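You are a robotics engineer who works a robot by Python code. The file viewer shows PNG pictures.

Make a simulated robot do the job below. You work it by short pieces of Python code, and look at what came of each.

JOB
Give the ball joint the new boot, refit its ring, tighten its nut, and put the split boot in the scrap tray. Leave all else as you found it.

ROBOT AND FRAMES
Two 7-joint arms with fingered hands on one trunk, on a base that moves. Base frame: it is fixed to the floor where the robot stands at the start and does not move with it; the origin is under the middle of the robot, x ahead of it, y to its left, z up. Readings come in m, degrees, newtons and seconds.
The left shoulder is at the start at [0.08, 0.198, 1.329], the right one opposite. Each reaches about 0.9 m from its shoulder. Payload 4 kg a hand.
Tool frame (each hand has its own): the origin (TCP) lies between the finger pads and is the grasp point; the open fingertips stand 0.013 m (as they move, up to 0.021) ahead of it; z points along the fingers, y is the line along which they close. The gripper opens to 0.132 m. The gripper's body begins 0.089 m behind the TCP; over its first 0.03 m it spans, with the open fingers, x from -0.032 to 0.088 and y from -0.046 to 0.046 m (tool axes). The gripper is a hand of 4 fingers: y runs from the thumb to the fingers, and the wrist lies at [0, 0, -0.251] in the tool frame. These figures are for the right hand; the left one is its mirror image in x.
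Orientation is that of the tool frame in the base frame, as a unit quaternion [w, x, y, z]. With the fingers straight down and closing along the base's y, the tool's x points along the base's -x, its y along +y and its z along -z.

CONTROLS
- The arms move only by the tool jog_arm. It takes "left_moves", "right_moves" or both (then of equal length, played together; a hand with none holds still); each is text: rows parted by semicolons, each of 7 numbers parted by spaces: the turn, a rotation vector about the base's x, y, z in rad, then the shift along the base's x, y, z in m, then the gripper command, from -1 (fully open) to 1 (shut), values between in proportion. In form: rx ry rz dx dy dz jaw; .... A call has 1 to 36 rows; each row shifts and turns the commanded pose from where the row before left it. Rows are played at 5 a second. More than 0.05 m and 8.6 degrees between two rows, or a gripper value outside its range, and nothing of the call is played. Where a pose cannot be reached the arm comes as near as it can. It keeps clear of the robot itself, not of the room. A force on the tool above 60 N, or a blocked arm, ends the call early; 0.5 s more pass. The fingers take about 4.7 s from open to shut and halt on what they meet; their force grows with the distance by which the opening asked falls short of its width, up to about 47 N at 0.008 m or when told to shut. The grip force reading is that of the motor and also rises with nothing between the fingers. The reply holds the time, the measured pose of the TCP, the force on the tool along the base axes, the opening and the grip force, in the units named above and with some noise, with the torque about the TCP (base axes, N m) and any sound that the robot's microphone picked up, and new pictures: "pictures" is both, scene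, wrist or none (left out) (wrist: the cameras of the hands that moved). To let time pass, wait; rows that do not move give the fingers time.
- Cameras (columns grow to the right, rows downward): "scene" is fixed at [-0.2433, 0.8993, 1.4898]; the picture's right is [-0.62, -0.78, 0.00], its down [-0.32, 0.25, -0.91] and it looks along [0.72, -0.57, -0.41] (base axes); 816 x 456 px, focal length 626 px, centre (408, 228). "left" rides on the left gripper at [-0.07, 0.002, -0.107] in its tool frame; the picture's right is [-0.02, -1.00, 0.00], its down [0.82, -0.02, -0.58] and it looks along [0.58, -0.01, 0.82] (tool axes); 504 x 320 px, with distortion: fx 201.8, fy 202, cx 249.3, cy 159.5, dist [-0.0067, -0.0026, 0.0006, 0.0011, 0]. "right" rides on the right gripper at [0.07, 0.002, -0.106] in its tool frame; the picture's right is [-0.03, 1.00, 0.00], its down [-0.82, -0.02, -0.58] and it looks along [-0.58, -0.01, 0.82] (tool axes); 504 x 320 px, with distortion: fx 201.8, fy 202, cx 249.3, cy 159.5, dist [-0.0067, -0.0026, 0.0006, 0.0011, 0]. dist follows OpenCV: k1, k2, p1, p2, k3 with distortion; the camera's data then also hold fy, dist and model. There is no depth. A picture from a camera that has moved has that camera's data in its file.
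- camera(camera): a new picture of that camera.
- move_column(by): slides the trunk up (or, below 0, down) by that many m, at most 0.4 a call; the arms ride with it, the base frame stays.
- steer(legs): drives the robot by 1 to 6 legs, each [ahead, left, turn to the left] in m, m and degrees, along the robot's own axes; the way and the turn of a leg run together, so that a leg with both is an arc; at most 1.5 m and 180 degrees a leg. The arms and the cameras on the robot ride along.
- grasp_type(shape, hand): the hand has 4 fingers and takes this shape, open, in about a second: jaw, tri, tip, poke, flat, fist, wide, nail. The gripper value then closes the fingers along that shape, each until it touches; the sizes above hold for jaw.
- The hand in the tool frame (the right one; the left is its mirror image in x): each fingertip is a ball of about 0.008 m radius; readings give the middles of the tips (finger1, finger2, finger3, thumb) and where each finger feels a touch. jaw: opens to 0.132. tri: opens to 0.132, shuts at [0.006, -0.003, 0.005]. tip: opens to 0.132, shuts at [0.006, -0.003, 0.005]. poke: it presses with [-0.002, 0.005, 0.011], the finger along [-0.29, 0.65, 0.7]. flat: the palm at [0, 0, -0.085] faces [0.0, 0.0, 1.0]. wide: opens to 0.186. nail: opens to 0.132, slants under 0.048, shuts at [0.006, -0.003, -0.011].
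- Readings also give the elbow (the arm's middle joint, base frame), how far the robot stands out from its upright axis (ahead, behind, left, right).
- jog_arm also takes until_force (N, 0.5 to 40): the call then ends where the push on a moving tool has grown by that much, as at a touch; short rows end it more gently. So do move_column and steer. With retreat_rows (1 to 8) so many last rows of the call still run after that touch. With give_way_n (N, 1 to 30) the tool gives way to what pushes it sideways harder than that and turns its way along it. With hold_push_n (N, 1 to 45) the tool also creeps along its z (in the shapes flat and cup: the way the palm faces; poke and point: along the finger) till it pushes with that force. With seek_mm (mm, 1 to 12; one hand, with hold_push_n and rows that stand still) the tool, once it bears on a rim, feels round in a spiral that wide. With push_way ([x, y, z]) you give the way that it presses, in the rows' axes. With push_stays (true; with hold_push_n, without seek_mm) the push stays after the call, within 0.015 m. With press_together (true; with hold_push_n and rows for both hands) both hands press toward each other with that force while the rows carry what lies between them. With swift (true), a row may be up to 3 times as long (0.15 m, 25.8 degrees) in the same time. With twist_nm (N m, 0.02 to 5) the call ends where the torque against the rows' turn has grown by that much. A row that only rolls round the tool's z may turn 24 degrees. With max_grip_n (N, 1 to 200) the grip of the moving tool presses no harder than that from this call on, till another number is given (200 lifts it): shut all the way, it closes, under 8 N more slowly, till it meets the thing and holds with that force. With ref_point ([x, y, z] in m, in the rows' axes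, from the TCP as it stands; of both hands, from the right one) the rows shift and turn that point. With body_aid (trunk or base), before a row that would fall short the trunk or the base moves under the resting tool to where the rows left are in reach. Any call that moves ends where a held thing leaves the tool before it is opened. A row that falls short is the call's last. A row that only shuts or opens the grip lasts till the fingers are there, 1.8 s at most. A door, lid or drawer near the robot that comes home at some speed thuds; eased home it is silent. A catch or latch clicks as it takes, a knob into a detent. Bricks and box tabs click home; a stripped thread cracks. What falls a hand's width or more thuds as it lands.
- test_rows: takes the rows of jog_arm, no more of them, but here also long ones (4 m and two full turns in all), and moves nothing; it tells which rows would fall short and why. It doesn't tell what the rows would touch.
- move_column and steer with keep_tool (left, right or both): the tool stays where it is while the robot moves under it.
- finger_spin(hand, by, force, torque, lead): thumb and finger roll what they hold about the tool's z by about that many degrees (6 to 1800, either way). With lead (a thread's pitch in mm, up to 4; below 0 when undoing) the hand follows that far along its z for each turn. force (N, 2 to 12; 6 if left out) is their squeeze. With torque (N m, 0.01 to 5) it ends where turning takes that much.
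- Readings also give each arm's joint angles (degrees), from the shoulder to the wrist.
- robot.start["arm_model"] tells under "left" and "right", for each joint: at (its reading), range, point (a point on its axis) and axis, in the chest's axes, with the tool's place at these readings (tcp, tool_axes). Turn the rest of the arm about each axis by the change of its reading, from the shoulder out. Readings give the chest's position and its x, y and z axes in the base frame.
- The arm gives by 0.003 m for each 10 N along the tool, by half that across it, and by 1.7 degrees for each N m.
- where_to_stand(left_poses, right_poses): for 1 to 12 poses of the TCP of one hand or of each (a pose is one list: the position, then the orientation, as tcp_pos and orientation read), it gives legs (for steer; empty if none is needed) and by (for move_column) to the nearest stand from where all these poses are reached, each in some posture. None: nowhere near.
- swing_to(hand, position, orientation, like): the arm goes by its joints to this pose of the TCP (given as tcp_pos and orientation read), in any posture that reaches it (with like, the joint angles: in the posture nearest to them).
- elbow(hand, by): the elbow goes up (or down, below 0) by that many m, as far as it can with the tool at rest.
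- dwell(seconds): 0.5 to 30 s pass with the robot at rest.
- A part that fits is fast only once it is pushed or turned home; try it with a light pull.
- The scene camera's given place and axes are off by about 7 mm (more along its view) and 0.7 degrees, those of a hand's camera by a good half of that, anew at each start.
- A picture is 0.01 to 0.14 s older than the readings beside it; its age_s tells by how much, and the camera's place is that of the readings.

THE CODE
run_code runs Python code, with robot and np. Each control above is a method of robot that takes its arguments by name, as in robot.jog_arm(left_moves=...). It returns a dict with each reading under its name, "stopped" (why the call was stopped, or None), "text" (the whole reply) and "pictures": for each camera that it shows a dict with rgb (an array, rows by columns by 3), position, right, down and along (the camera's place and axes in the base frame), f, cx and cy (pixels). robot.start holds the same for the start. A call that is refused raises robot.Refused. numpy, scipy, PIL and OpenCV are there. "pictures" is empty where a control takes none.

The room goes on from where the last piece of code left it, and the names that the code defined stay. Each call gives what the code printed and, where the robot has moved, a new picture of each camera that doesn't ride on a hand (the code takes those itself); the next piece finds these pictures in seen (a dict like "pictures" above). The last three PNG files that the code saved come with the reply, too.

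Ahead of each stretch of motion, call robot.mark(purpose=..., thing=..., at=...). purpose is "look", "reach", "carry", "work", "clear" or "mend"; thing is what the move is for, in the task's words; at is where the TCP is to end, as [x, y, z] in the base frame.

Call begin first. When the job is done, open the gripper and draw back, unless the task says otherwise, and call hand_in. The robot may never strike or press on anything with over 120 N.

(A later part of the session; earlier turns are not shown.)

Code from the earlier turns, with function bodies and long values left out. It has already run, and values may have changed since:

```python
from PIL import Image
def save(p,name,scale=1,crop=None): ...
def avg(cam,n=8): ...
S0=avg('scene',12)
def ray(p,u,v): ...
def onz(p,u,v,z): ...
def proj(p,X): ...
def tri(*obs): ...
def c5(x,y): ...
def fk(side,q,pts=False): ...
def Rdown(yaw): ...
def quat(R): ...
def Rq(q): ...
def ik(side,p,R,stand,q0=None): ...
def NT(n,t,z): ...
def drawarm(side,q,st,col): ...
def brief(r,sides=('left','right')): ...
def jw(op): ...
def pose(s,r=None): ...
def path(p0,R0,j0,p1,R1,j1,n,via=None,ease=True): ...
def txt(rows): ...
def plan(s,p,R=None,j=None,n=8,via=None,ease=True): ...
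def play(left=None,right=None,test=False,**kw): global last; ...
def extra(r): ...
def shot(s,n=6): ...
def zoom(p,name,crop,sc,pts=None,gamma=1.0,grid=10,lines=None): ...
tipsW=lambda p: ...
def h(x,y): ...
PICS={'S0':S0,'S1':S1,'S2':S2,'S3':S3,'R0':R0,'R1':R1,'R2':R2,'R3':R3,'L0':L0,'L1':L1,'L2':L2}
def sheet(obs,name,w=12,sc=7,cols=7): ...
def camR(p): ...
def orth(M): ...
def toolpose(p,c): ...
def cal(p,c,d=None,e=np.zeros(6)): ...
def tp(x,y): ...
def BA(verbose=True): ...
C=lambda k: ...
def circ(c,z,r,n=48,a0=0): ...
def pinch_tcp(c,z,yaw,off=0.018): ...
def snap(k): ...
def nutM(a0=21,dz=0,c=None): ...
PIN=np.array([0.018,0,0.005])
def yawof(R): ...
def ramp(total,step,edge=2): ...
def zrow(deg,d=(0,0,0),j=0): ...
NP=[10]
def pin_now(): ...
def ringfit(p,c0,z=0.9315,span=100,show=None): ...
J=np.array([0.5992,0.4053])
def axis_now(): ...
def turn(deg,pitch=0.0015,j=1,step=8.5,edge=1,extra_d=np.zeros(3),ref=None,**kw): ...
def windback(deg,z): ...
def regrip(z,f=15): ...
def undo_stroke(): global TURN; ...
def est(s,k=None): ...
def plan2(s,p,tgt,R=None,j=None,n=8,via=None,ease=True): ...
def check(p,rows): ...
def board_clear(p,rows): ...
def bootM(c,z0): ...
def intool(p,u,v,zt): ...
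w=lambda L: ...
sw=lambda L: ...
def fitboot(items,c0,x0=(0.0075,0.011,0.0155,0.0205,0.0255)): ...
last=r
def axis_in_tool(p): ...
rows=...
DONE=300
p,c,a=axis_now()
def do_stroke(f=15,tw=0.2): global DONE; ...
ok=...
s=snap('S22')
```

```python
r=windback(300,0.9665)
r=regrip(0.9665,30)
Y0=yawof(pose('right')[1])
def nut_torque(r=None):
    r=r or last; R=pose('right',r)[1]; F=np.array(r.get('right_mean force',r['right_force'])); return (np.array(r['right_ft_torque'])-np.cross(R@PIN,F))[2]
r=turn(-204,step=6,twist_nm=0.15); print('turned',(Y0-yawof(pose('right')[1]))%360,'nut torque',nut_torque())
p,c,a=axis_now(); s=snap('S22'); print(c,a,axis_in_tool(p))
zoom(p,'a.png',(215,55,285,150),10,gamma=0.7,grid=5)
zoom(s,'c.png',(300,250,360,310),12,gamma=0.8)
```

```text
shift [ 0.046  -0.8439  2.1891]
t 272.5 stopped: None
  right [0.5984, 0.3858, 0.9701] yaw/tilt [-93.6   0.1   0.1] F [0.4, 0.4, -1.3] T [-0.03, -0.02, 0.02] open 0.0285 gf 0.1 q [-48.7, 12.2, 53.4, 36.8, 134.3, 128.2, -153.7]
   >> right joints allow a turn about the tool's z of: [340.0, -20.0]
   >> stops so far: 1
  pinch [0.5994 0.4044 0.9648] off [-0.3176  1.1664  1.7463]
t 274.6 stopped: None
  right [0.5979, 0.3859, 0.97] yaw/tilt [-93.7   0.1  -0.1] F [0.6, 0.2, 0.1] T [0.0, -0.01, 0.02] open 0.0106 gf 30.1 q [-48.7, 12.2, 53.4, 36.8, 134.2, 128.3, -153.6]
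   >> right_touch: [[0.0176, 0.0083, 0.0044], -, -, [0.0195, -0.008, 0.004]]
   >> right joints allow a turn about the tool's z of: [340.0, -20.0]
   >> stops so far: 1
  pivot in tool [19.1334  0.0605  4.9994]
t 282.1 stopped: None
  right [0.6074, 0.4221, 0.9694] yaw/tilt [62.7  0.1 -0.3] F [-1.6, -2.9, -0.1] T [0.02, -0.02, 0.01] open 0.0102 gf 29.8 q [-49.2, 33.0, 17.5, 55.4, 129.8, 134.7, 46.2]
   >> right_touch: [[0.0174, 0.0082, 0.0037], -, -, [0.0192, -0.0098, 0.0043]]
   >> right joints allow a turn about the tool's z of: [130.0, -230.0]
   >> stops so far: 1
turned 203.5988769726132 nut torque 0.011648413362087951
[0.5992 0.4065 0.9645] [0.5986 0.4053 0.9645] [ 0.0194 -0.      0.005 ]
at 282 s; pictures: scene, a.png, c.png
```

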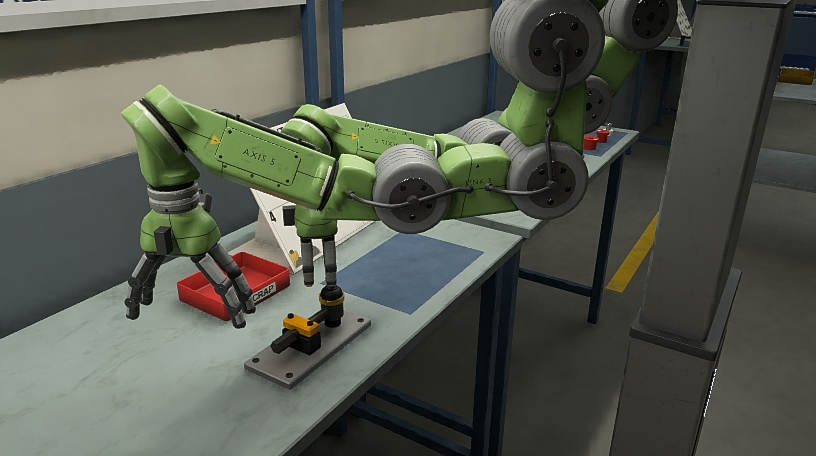

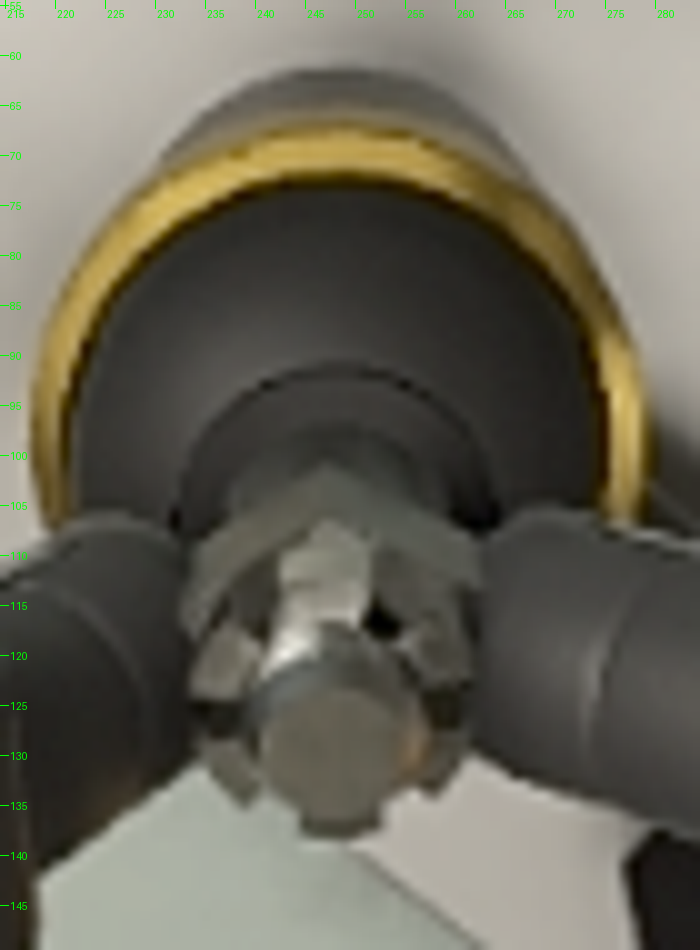

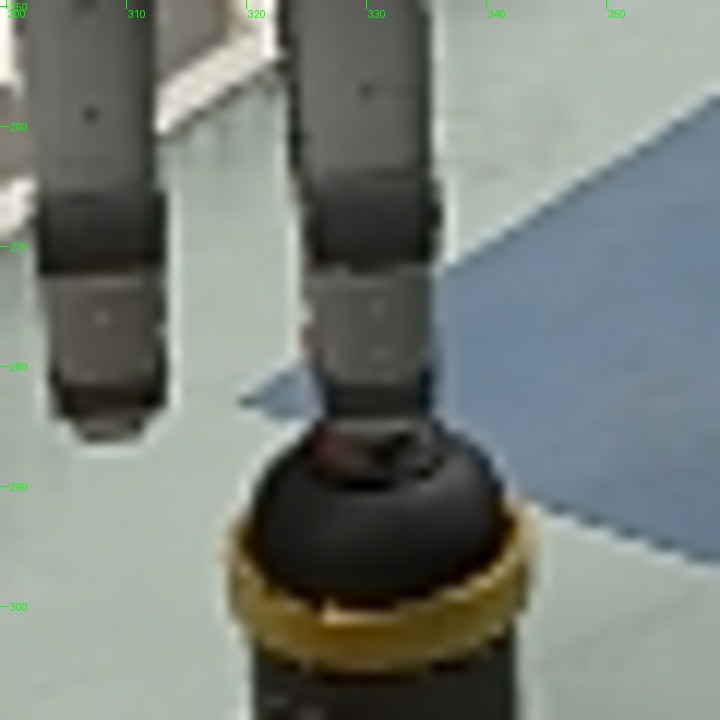

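```python
r=turn(-104,step=4,twist_nm=0.15); print('turned',(Y0-yawof(pose('right')[1]))%360,'nut torque',nut_torque())
p,c,a=axis_now(); s=snap('S22'); print(c,a,axis_in_tool(p))
zoom(p,'a.png',(215,55,285,150),10,gamma=0.7,grid=5)
zoom(s,'c.png',(300,250,360,310),12,gamma=0.8)
```

```text
pivot in tool [19.3646 -0.0351  5.0025]
t 285.5 stopped: stopped in row 13 (right hand): the torque grew by the amount asked; the commanded pose is now the measured one
  right [0.617, 0.4104, 0.9688] yaw/tilt [15.1 -0.3 -0.3] F [-1.5, -1.1, -0.5] T [-0.02, -0.06, 0.12] open 0.0102 gf 29.8 q [-47.9, 32.9, 13.8, 61.1, 127.2, 138.0, 90.3]
   >> right_touch: [[0.0177, 0.0081, 0.003], -, -, [0.0179, -0.0084, 0.0041]]
   >> right joints allow a turn about the tool's z of: [80.0, -270.0]
   >> stops so far: 1
   >> stopped in row 13 (right hand): the torque grew by the amount asked; the commanded pose is now the measured one
turned 251.21373112501752 nut torque 0.10796296540922988
[0.6    0.4054 0.964 ] [0.5991 0.4045 0.964 ] [ 0.0191 -0.0007  0.005 ]
at 285 s; pictures: scene, a.png, c.png
```

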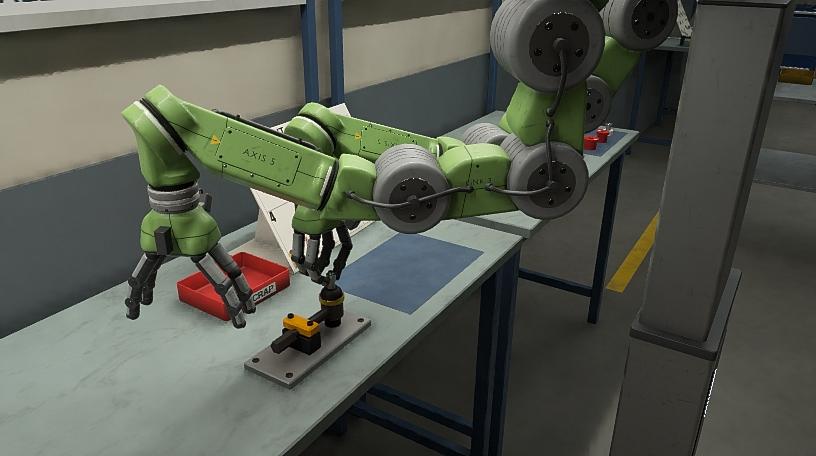

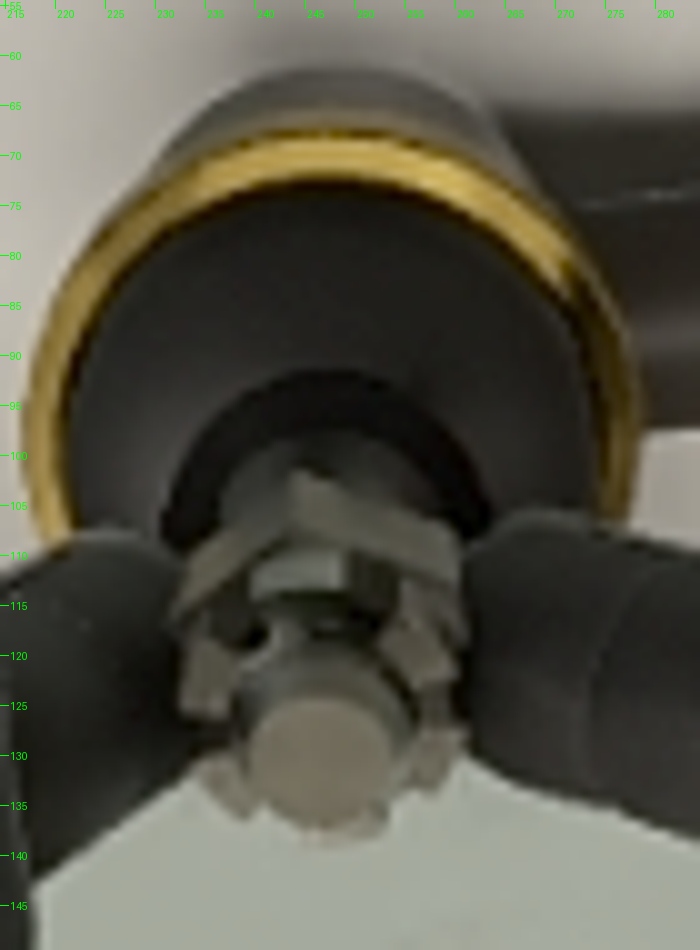

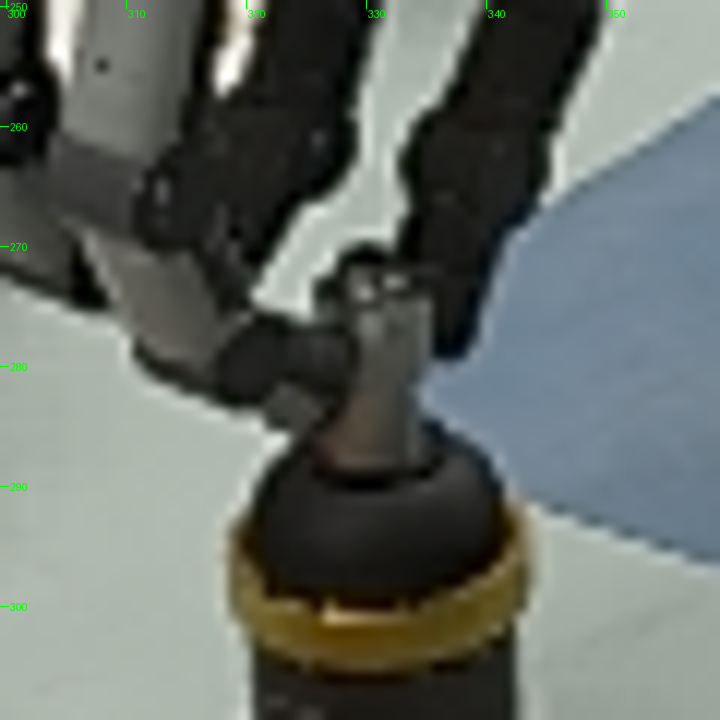

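```python
p_before=p
zoom(p,'b.png',(225,95,270,145),16,gamma=0.6,grid=5,lines=[proj(p,m) for m in nutM(25,0,a[:2])])
rows=[zrow(-1.5,j=1)]*7+[zrow(0,j=1)]*3
r=play(right=rows,ref_point=(a-p['tcp']).tolist(),twist_nm=0.16,max_grip_n=40); print('yaw',yawof(pose('right')[1]),'nut torque',nut_torque())
p,c,a=axis_now(); print(c,a,axis_in_tool(p))
zoom(p,'a.png',(225,95,270,145),16,gamma=0.6,grid=5,lines=[proj(p,m) for m in nutM(25,0,a[:2])])
```

```text
t 288.0 stopped: None
  right [0.6183, 0.4074, 0.9679] yaw/tilt [ 4.9 -0.1 -0.2] F [-2.8, -2.5, -0.4] T [-0.07, -0.05, 0.2] open 0.0103 gf 40.1 q [-47.7, 32.6, 13.2, 62.5, 126.7, 138.9, 99.5]
   >> left_mean force: [-0.08, -0.03, 0.12]
   >> right_mean force: [-2.16, -2.57, -0.06]
   >> right_touch: [[0.018, 0.0079, 0.0032], -, -, [0.0177, -0.009, 0.0046]]
   >> right joints allow a turn about the tool's z of: [70.0, -280.0]
   >> stops so far: 1
yaw 4.929083575318315 nut torque 0.15732228577143686
[0.6011 0.4058 0.9637] [0.6001 0.4052 0.9637] [ 0.0191 -0.0005  0.005 ]
at 288 s; pictures: scene, b.png, a.png
```

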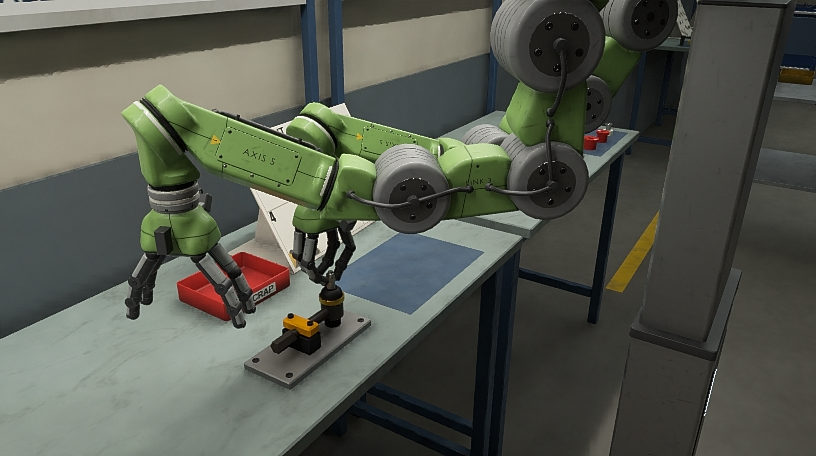

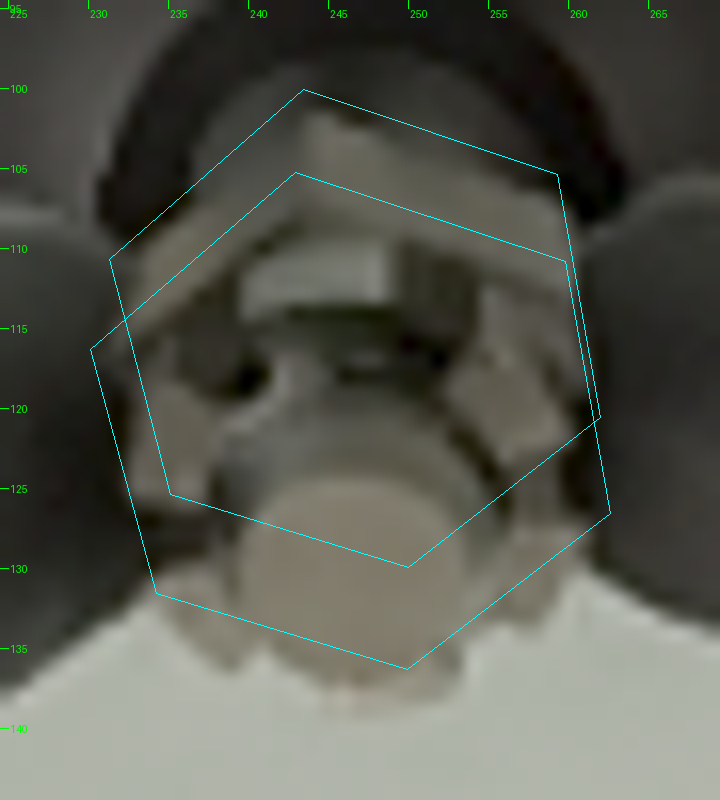

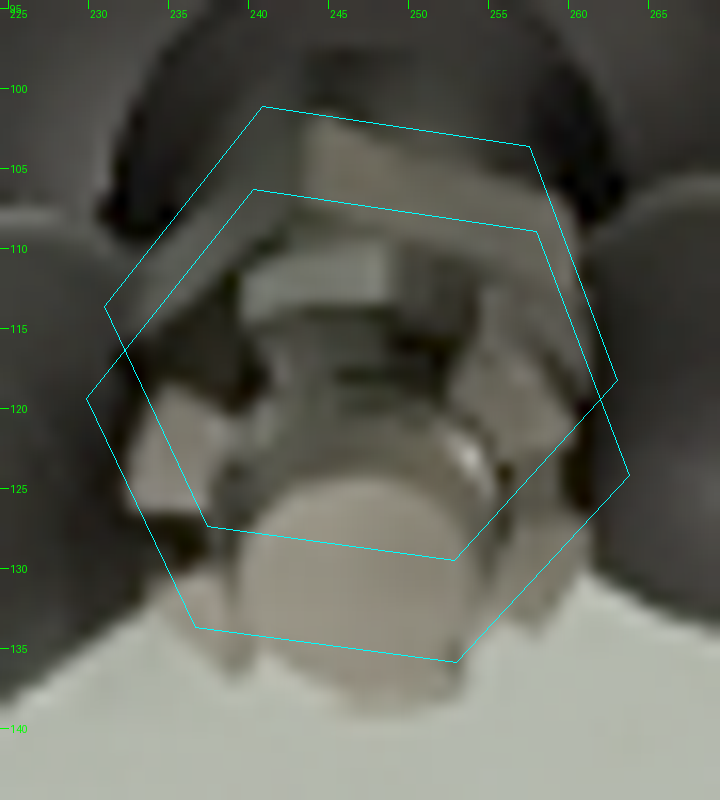

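```python
rows=[zrow(-1.5,j=1)]*9+[zrow(0,j=1)]*3
r=play(right=rows,ref_point=(a-p['tcp']).tolist(),twist_nm=0.12); print('yaw',yawof(pose('right')[1]),'nut torque',nut_torque())
p,c,a=axis_now(); print(c,a,axis_in_tool(p))
zoom(p,'a.png',(225,95,270,145),16,gamma=0.6,grid=5,lines=[proj(p,m) for m in nutM(14,0,a[:2])])
```

```text
t 290.5 stopped: stopped in row 8 (right hand): the torque grew by the amount asked; the commanded pose is now the measured one
  right [0.6173, 0.4049, 0.9679] yaw/tilt [-4.6 -0.1 -0.7] F [-2.6, -0.6, -0.3] T [0.0, -0.04, 0.29] open 0.0103 gf 40.4 q [-47.6, 32.5, 12.7, 63.3, 125.6, 140.2, 107.9]
   >> right_touch: [[0.0165, 0.0088, 0.0034], -, -, [0.0185, -0.0089, 0.0045]]
   >> right joints allow a turn about the tool's z of: [60.0, -290.0]
   >> stops so far: 1
   >> stopped in row 8 (right hand): the torque grew by the amount asked; the commanded pose is now the measured one
yaw -4.586326206408977 nut torque 0.27565504192517687
[0.6002 0.4066 0.9635] [0.5993 0.4062 0.9635] [ 0.0189 -0.0005  0.005 ]
at 290 s; pictures: scene, a.png
```

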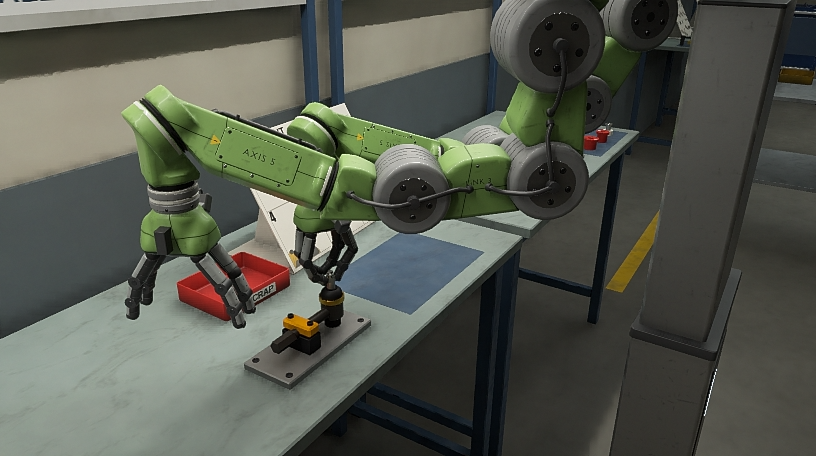

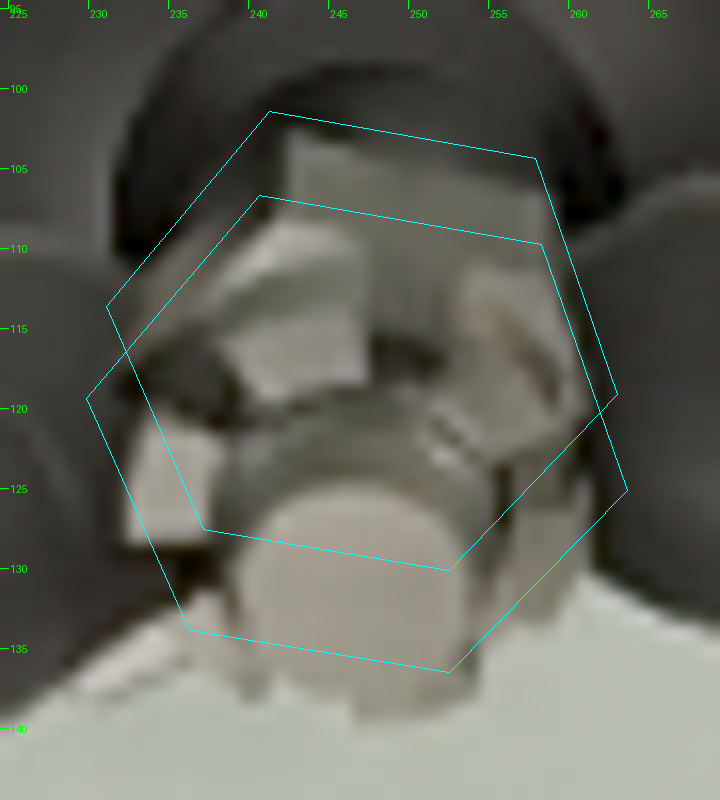

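```python
END=NT(0.74,-0.12,1.04)
robot.mark(purpose='clear',thing='nut',at=END.tolist())
jo=jw(0.034)
r=play(right=[zrow(0,j=jo)]+[zrow(0,(0,0,dz),jo) for dz in (0.005,0.012,0.015)])
p=est('right')
rr=plan2('right',p,END,Rdown(10),-1,13,via=[p['tcp']+[0,0,0.05]])
t=robot.test_rows(right_moves=txt(rr))['text']; print(t)
if t.startswith('every'): r=play(right=rr)
s=snap('S30')
zoom(p,'a.png',(200,40,300,140),9,gamma=0.7)
A=Image.fromarray(S0['rgb']).crop((305,260,360,335)).resize((660,900),Image.BICUBIC);B=Image.fromarray(s['rgb']).crop((305,260,360,335)).resize((660,900),Image.BICUBIC)
o=Image.new('RGB',(1320,900));o.paste(A,(0,0));o.paste(B,(660,0));o.save('b.png')
save(s,'c.png',4,(165,220,420,395))
```

```text
t 292.6 stopped: None
  right [0.6181, 0.4038, 0.9998] yaw/tilt [-5.   0.  -0.7] F [0.2, -0.6, -0.6] T [0.04, 0.01, 0.02] open 0.0339 gf 0.0 q [-47.6, 31.7, 17.9, 62.9, 119.0, 148.7, 101.8]
   >> right joints allow a turn about the tool's z of: [70.0, -290.0]
   >> stops so far: 1
every row is in reach
right fingertips at the last pose, as now bent (base frame): [[0.713, 0.164, 1.036], [0.749, 0.17, 1.036], [0.758, 0.121, 1.036], [0.722, 0.114, 1.036]]
t 295.8 stopped: None
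  right [0.7351, 0.1419, 1.0394] yaw/tilt [10.   0.1  0.3] F [0.5, -1.0, -0.3] T [-0.01, 0.01, -0.02] open 0.1312 gf 0.0 q [-15.6, -18.8, 79.2, 57.4, 108.0, 162.0, 43.2]
   >> right joints allow a turn about the tool's z of: [130.0, -230.0]
   >> stops so far: 1
at 296 s; pictures: scene, a.png, b.png, c.png
```

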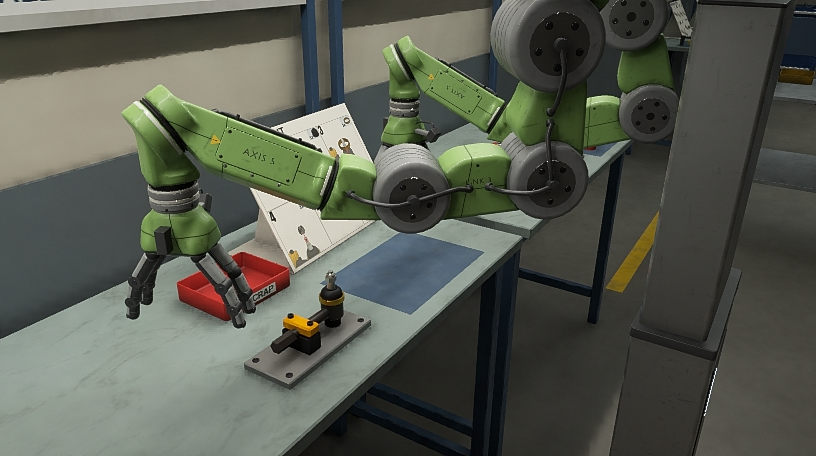

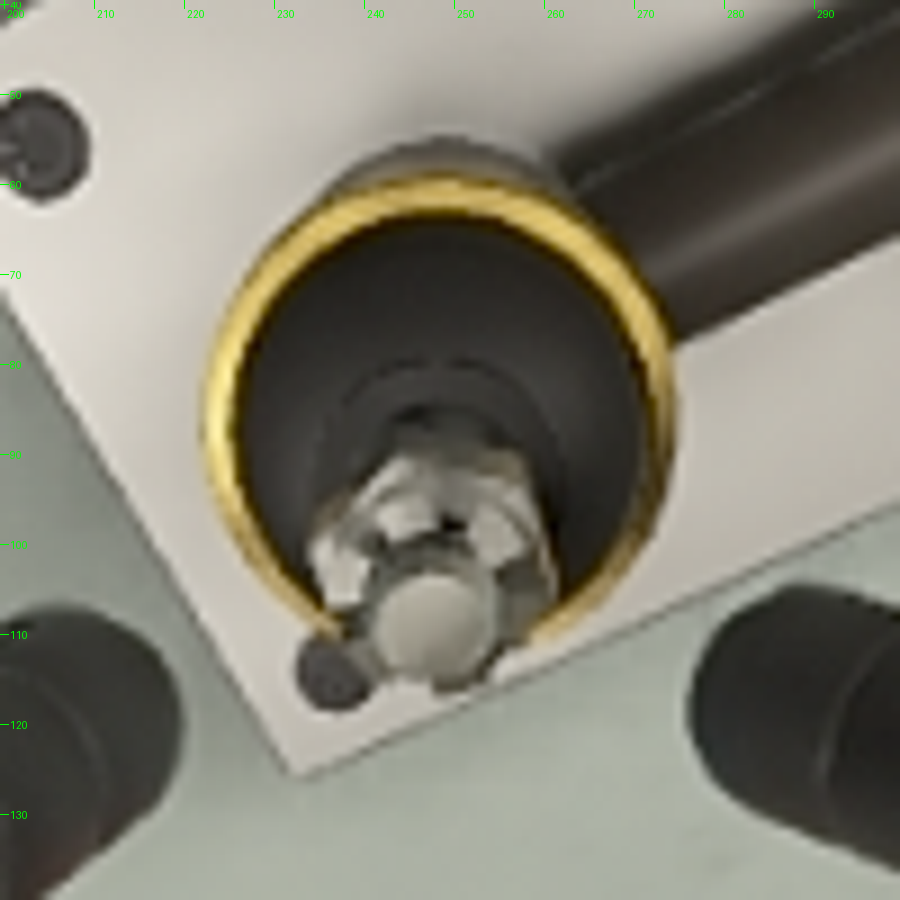

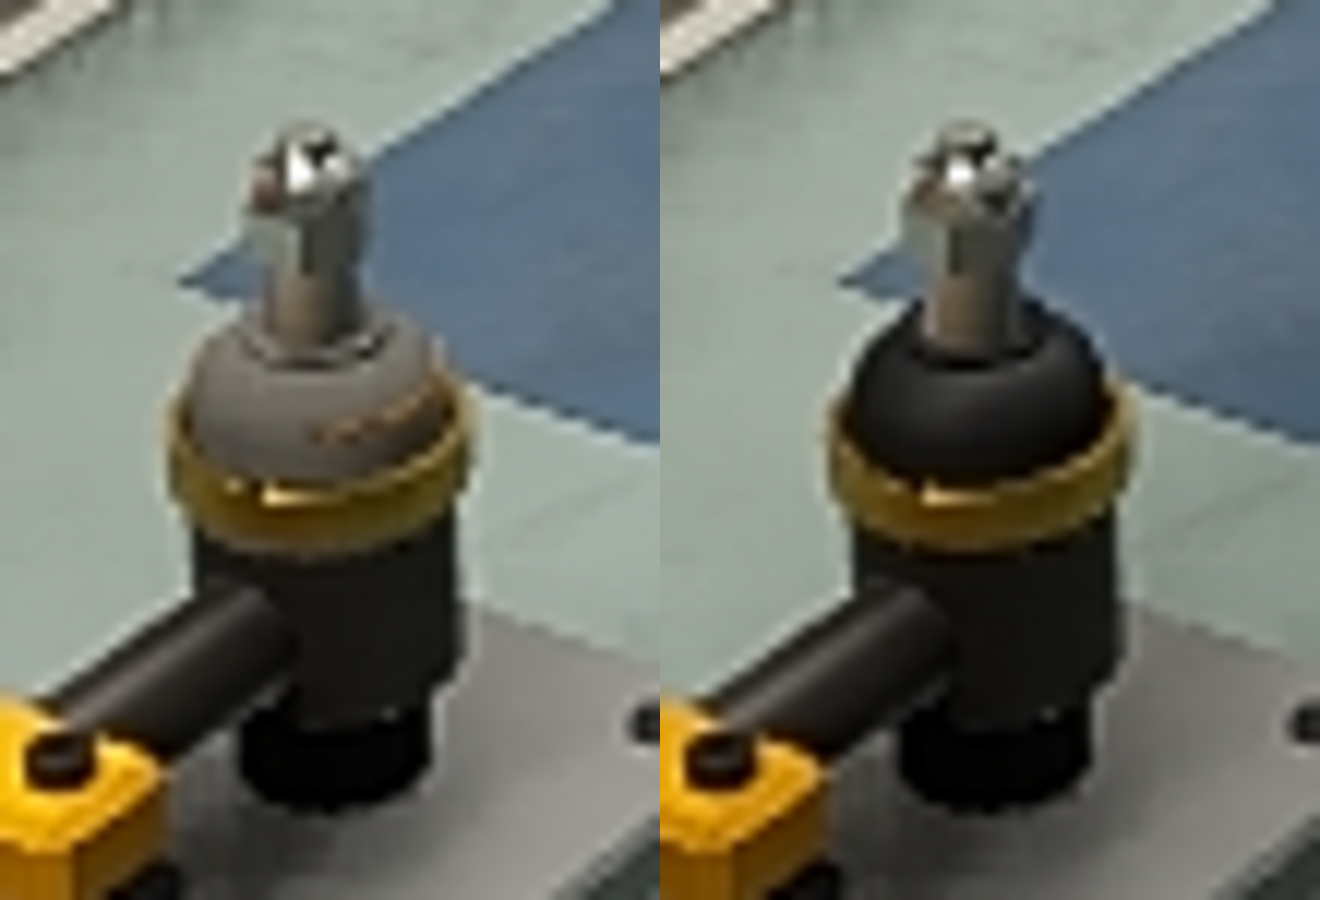

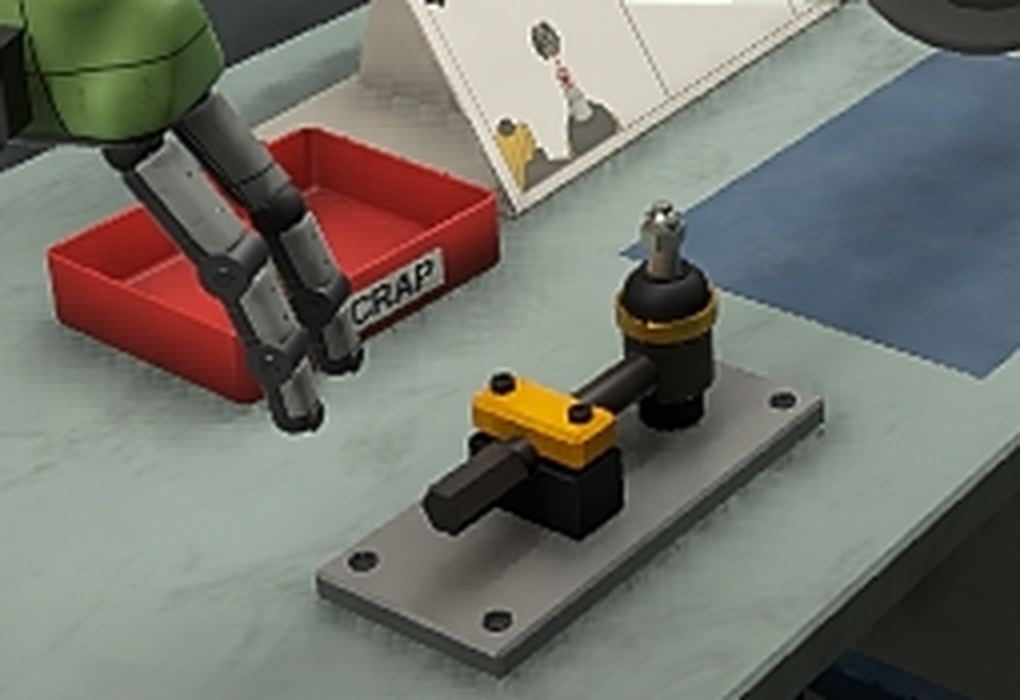

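Request:
hand_in()

```text
Handed in.
```

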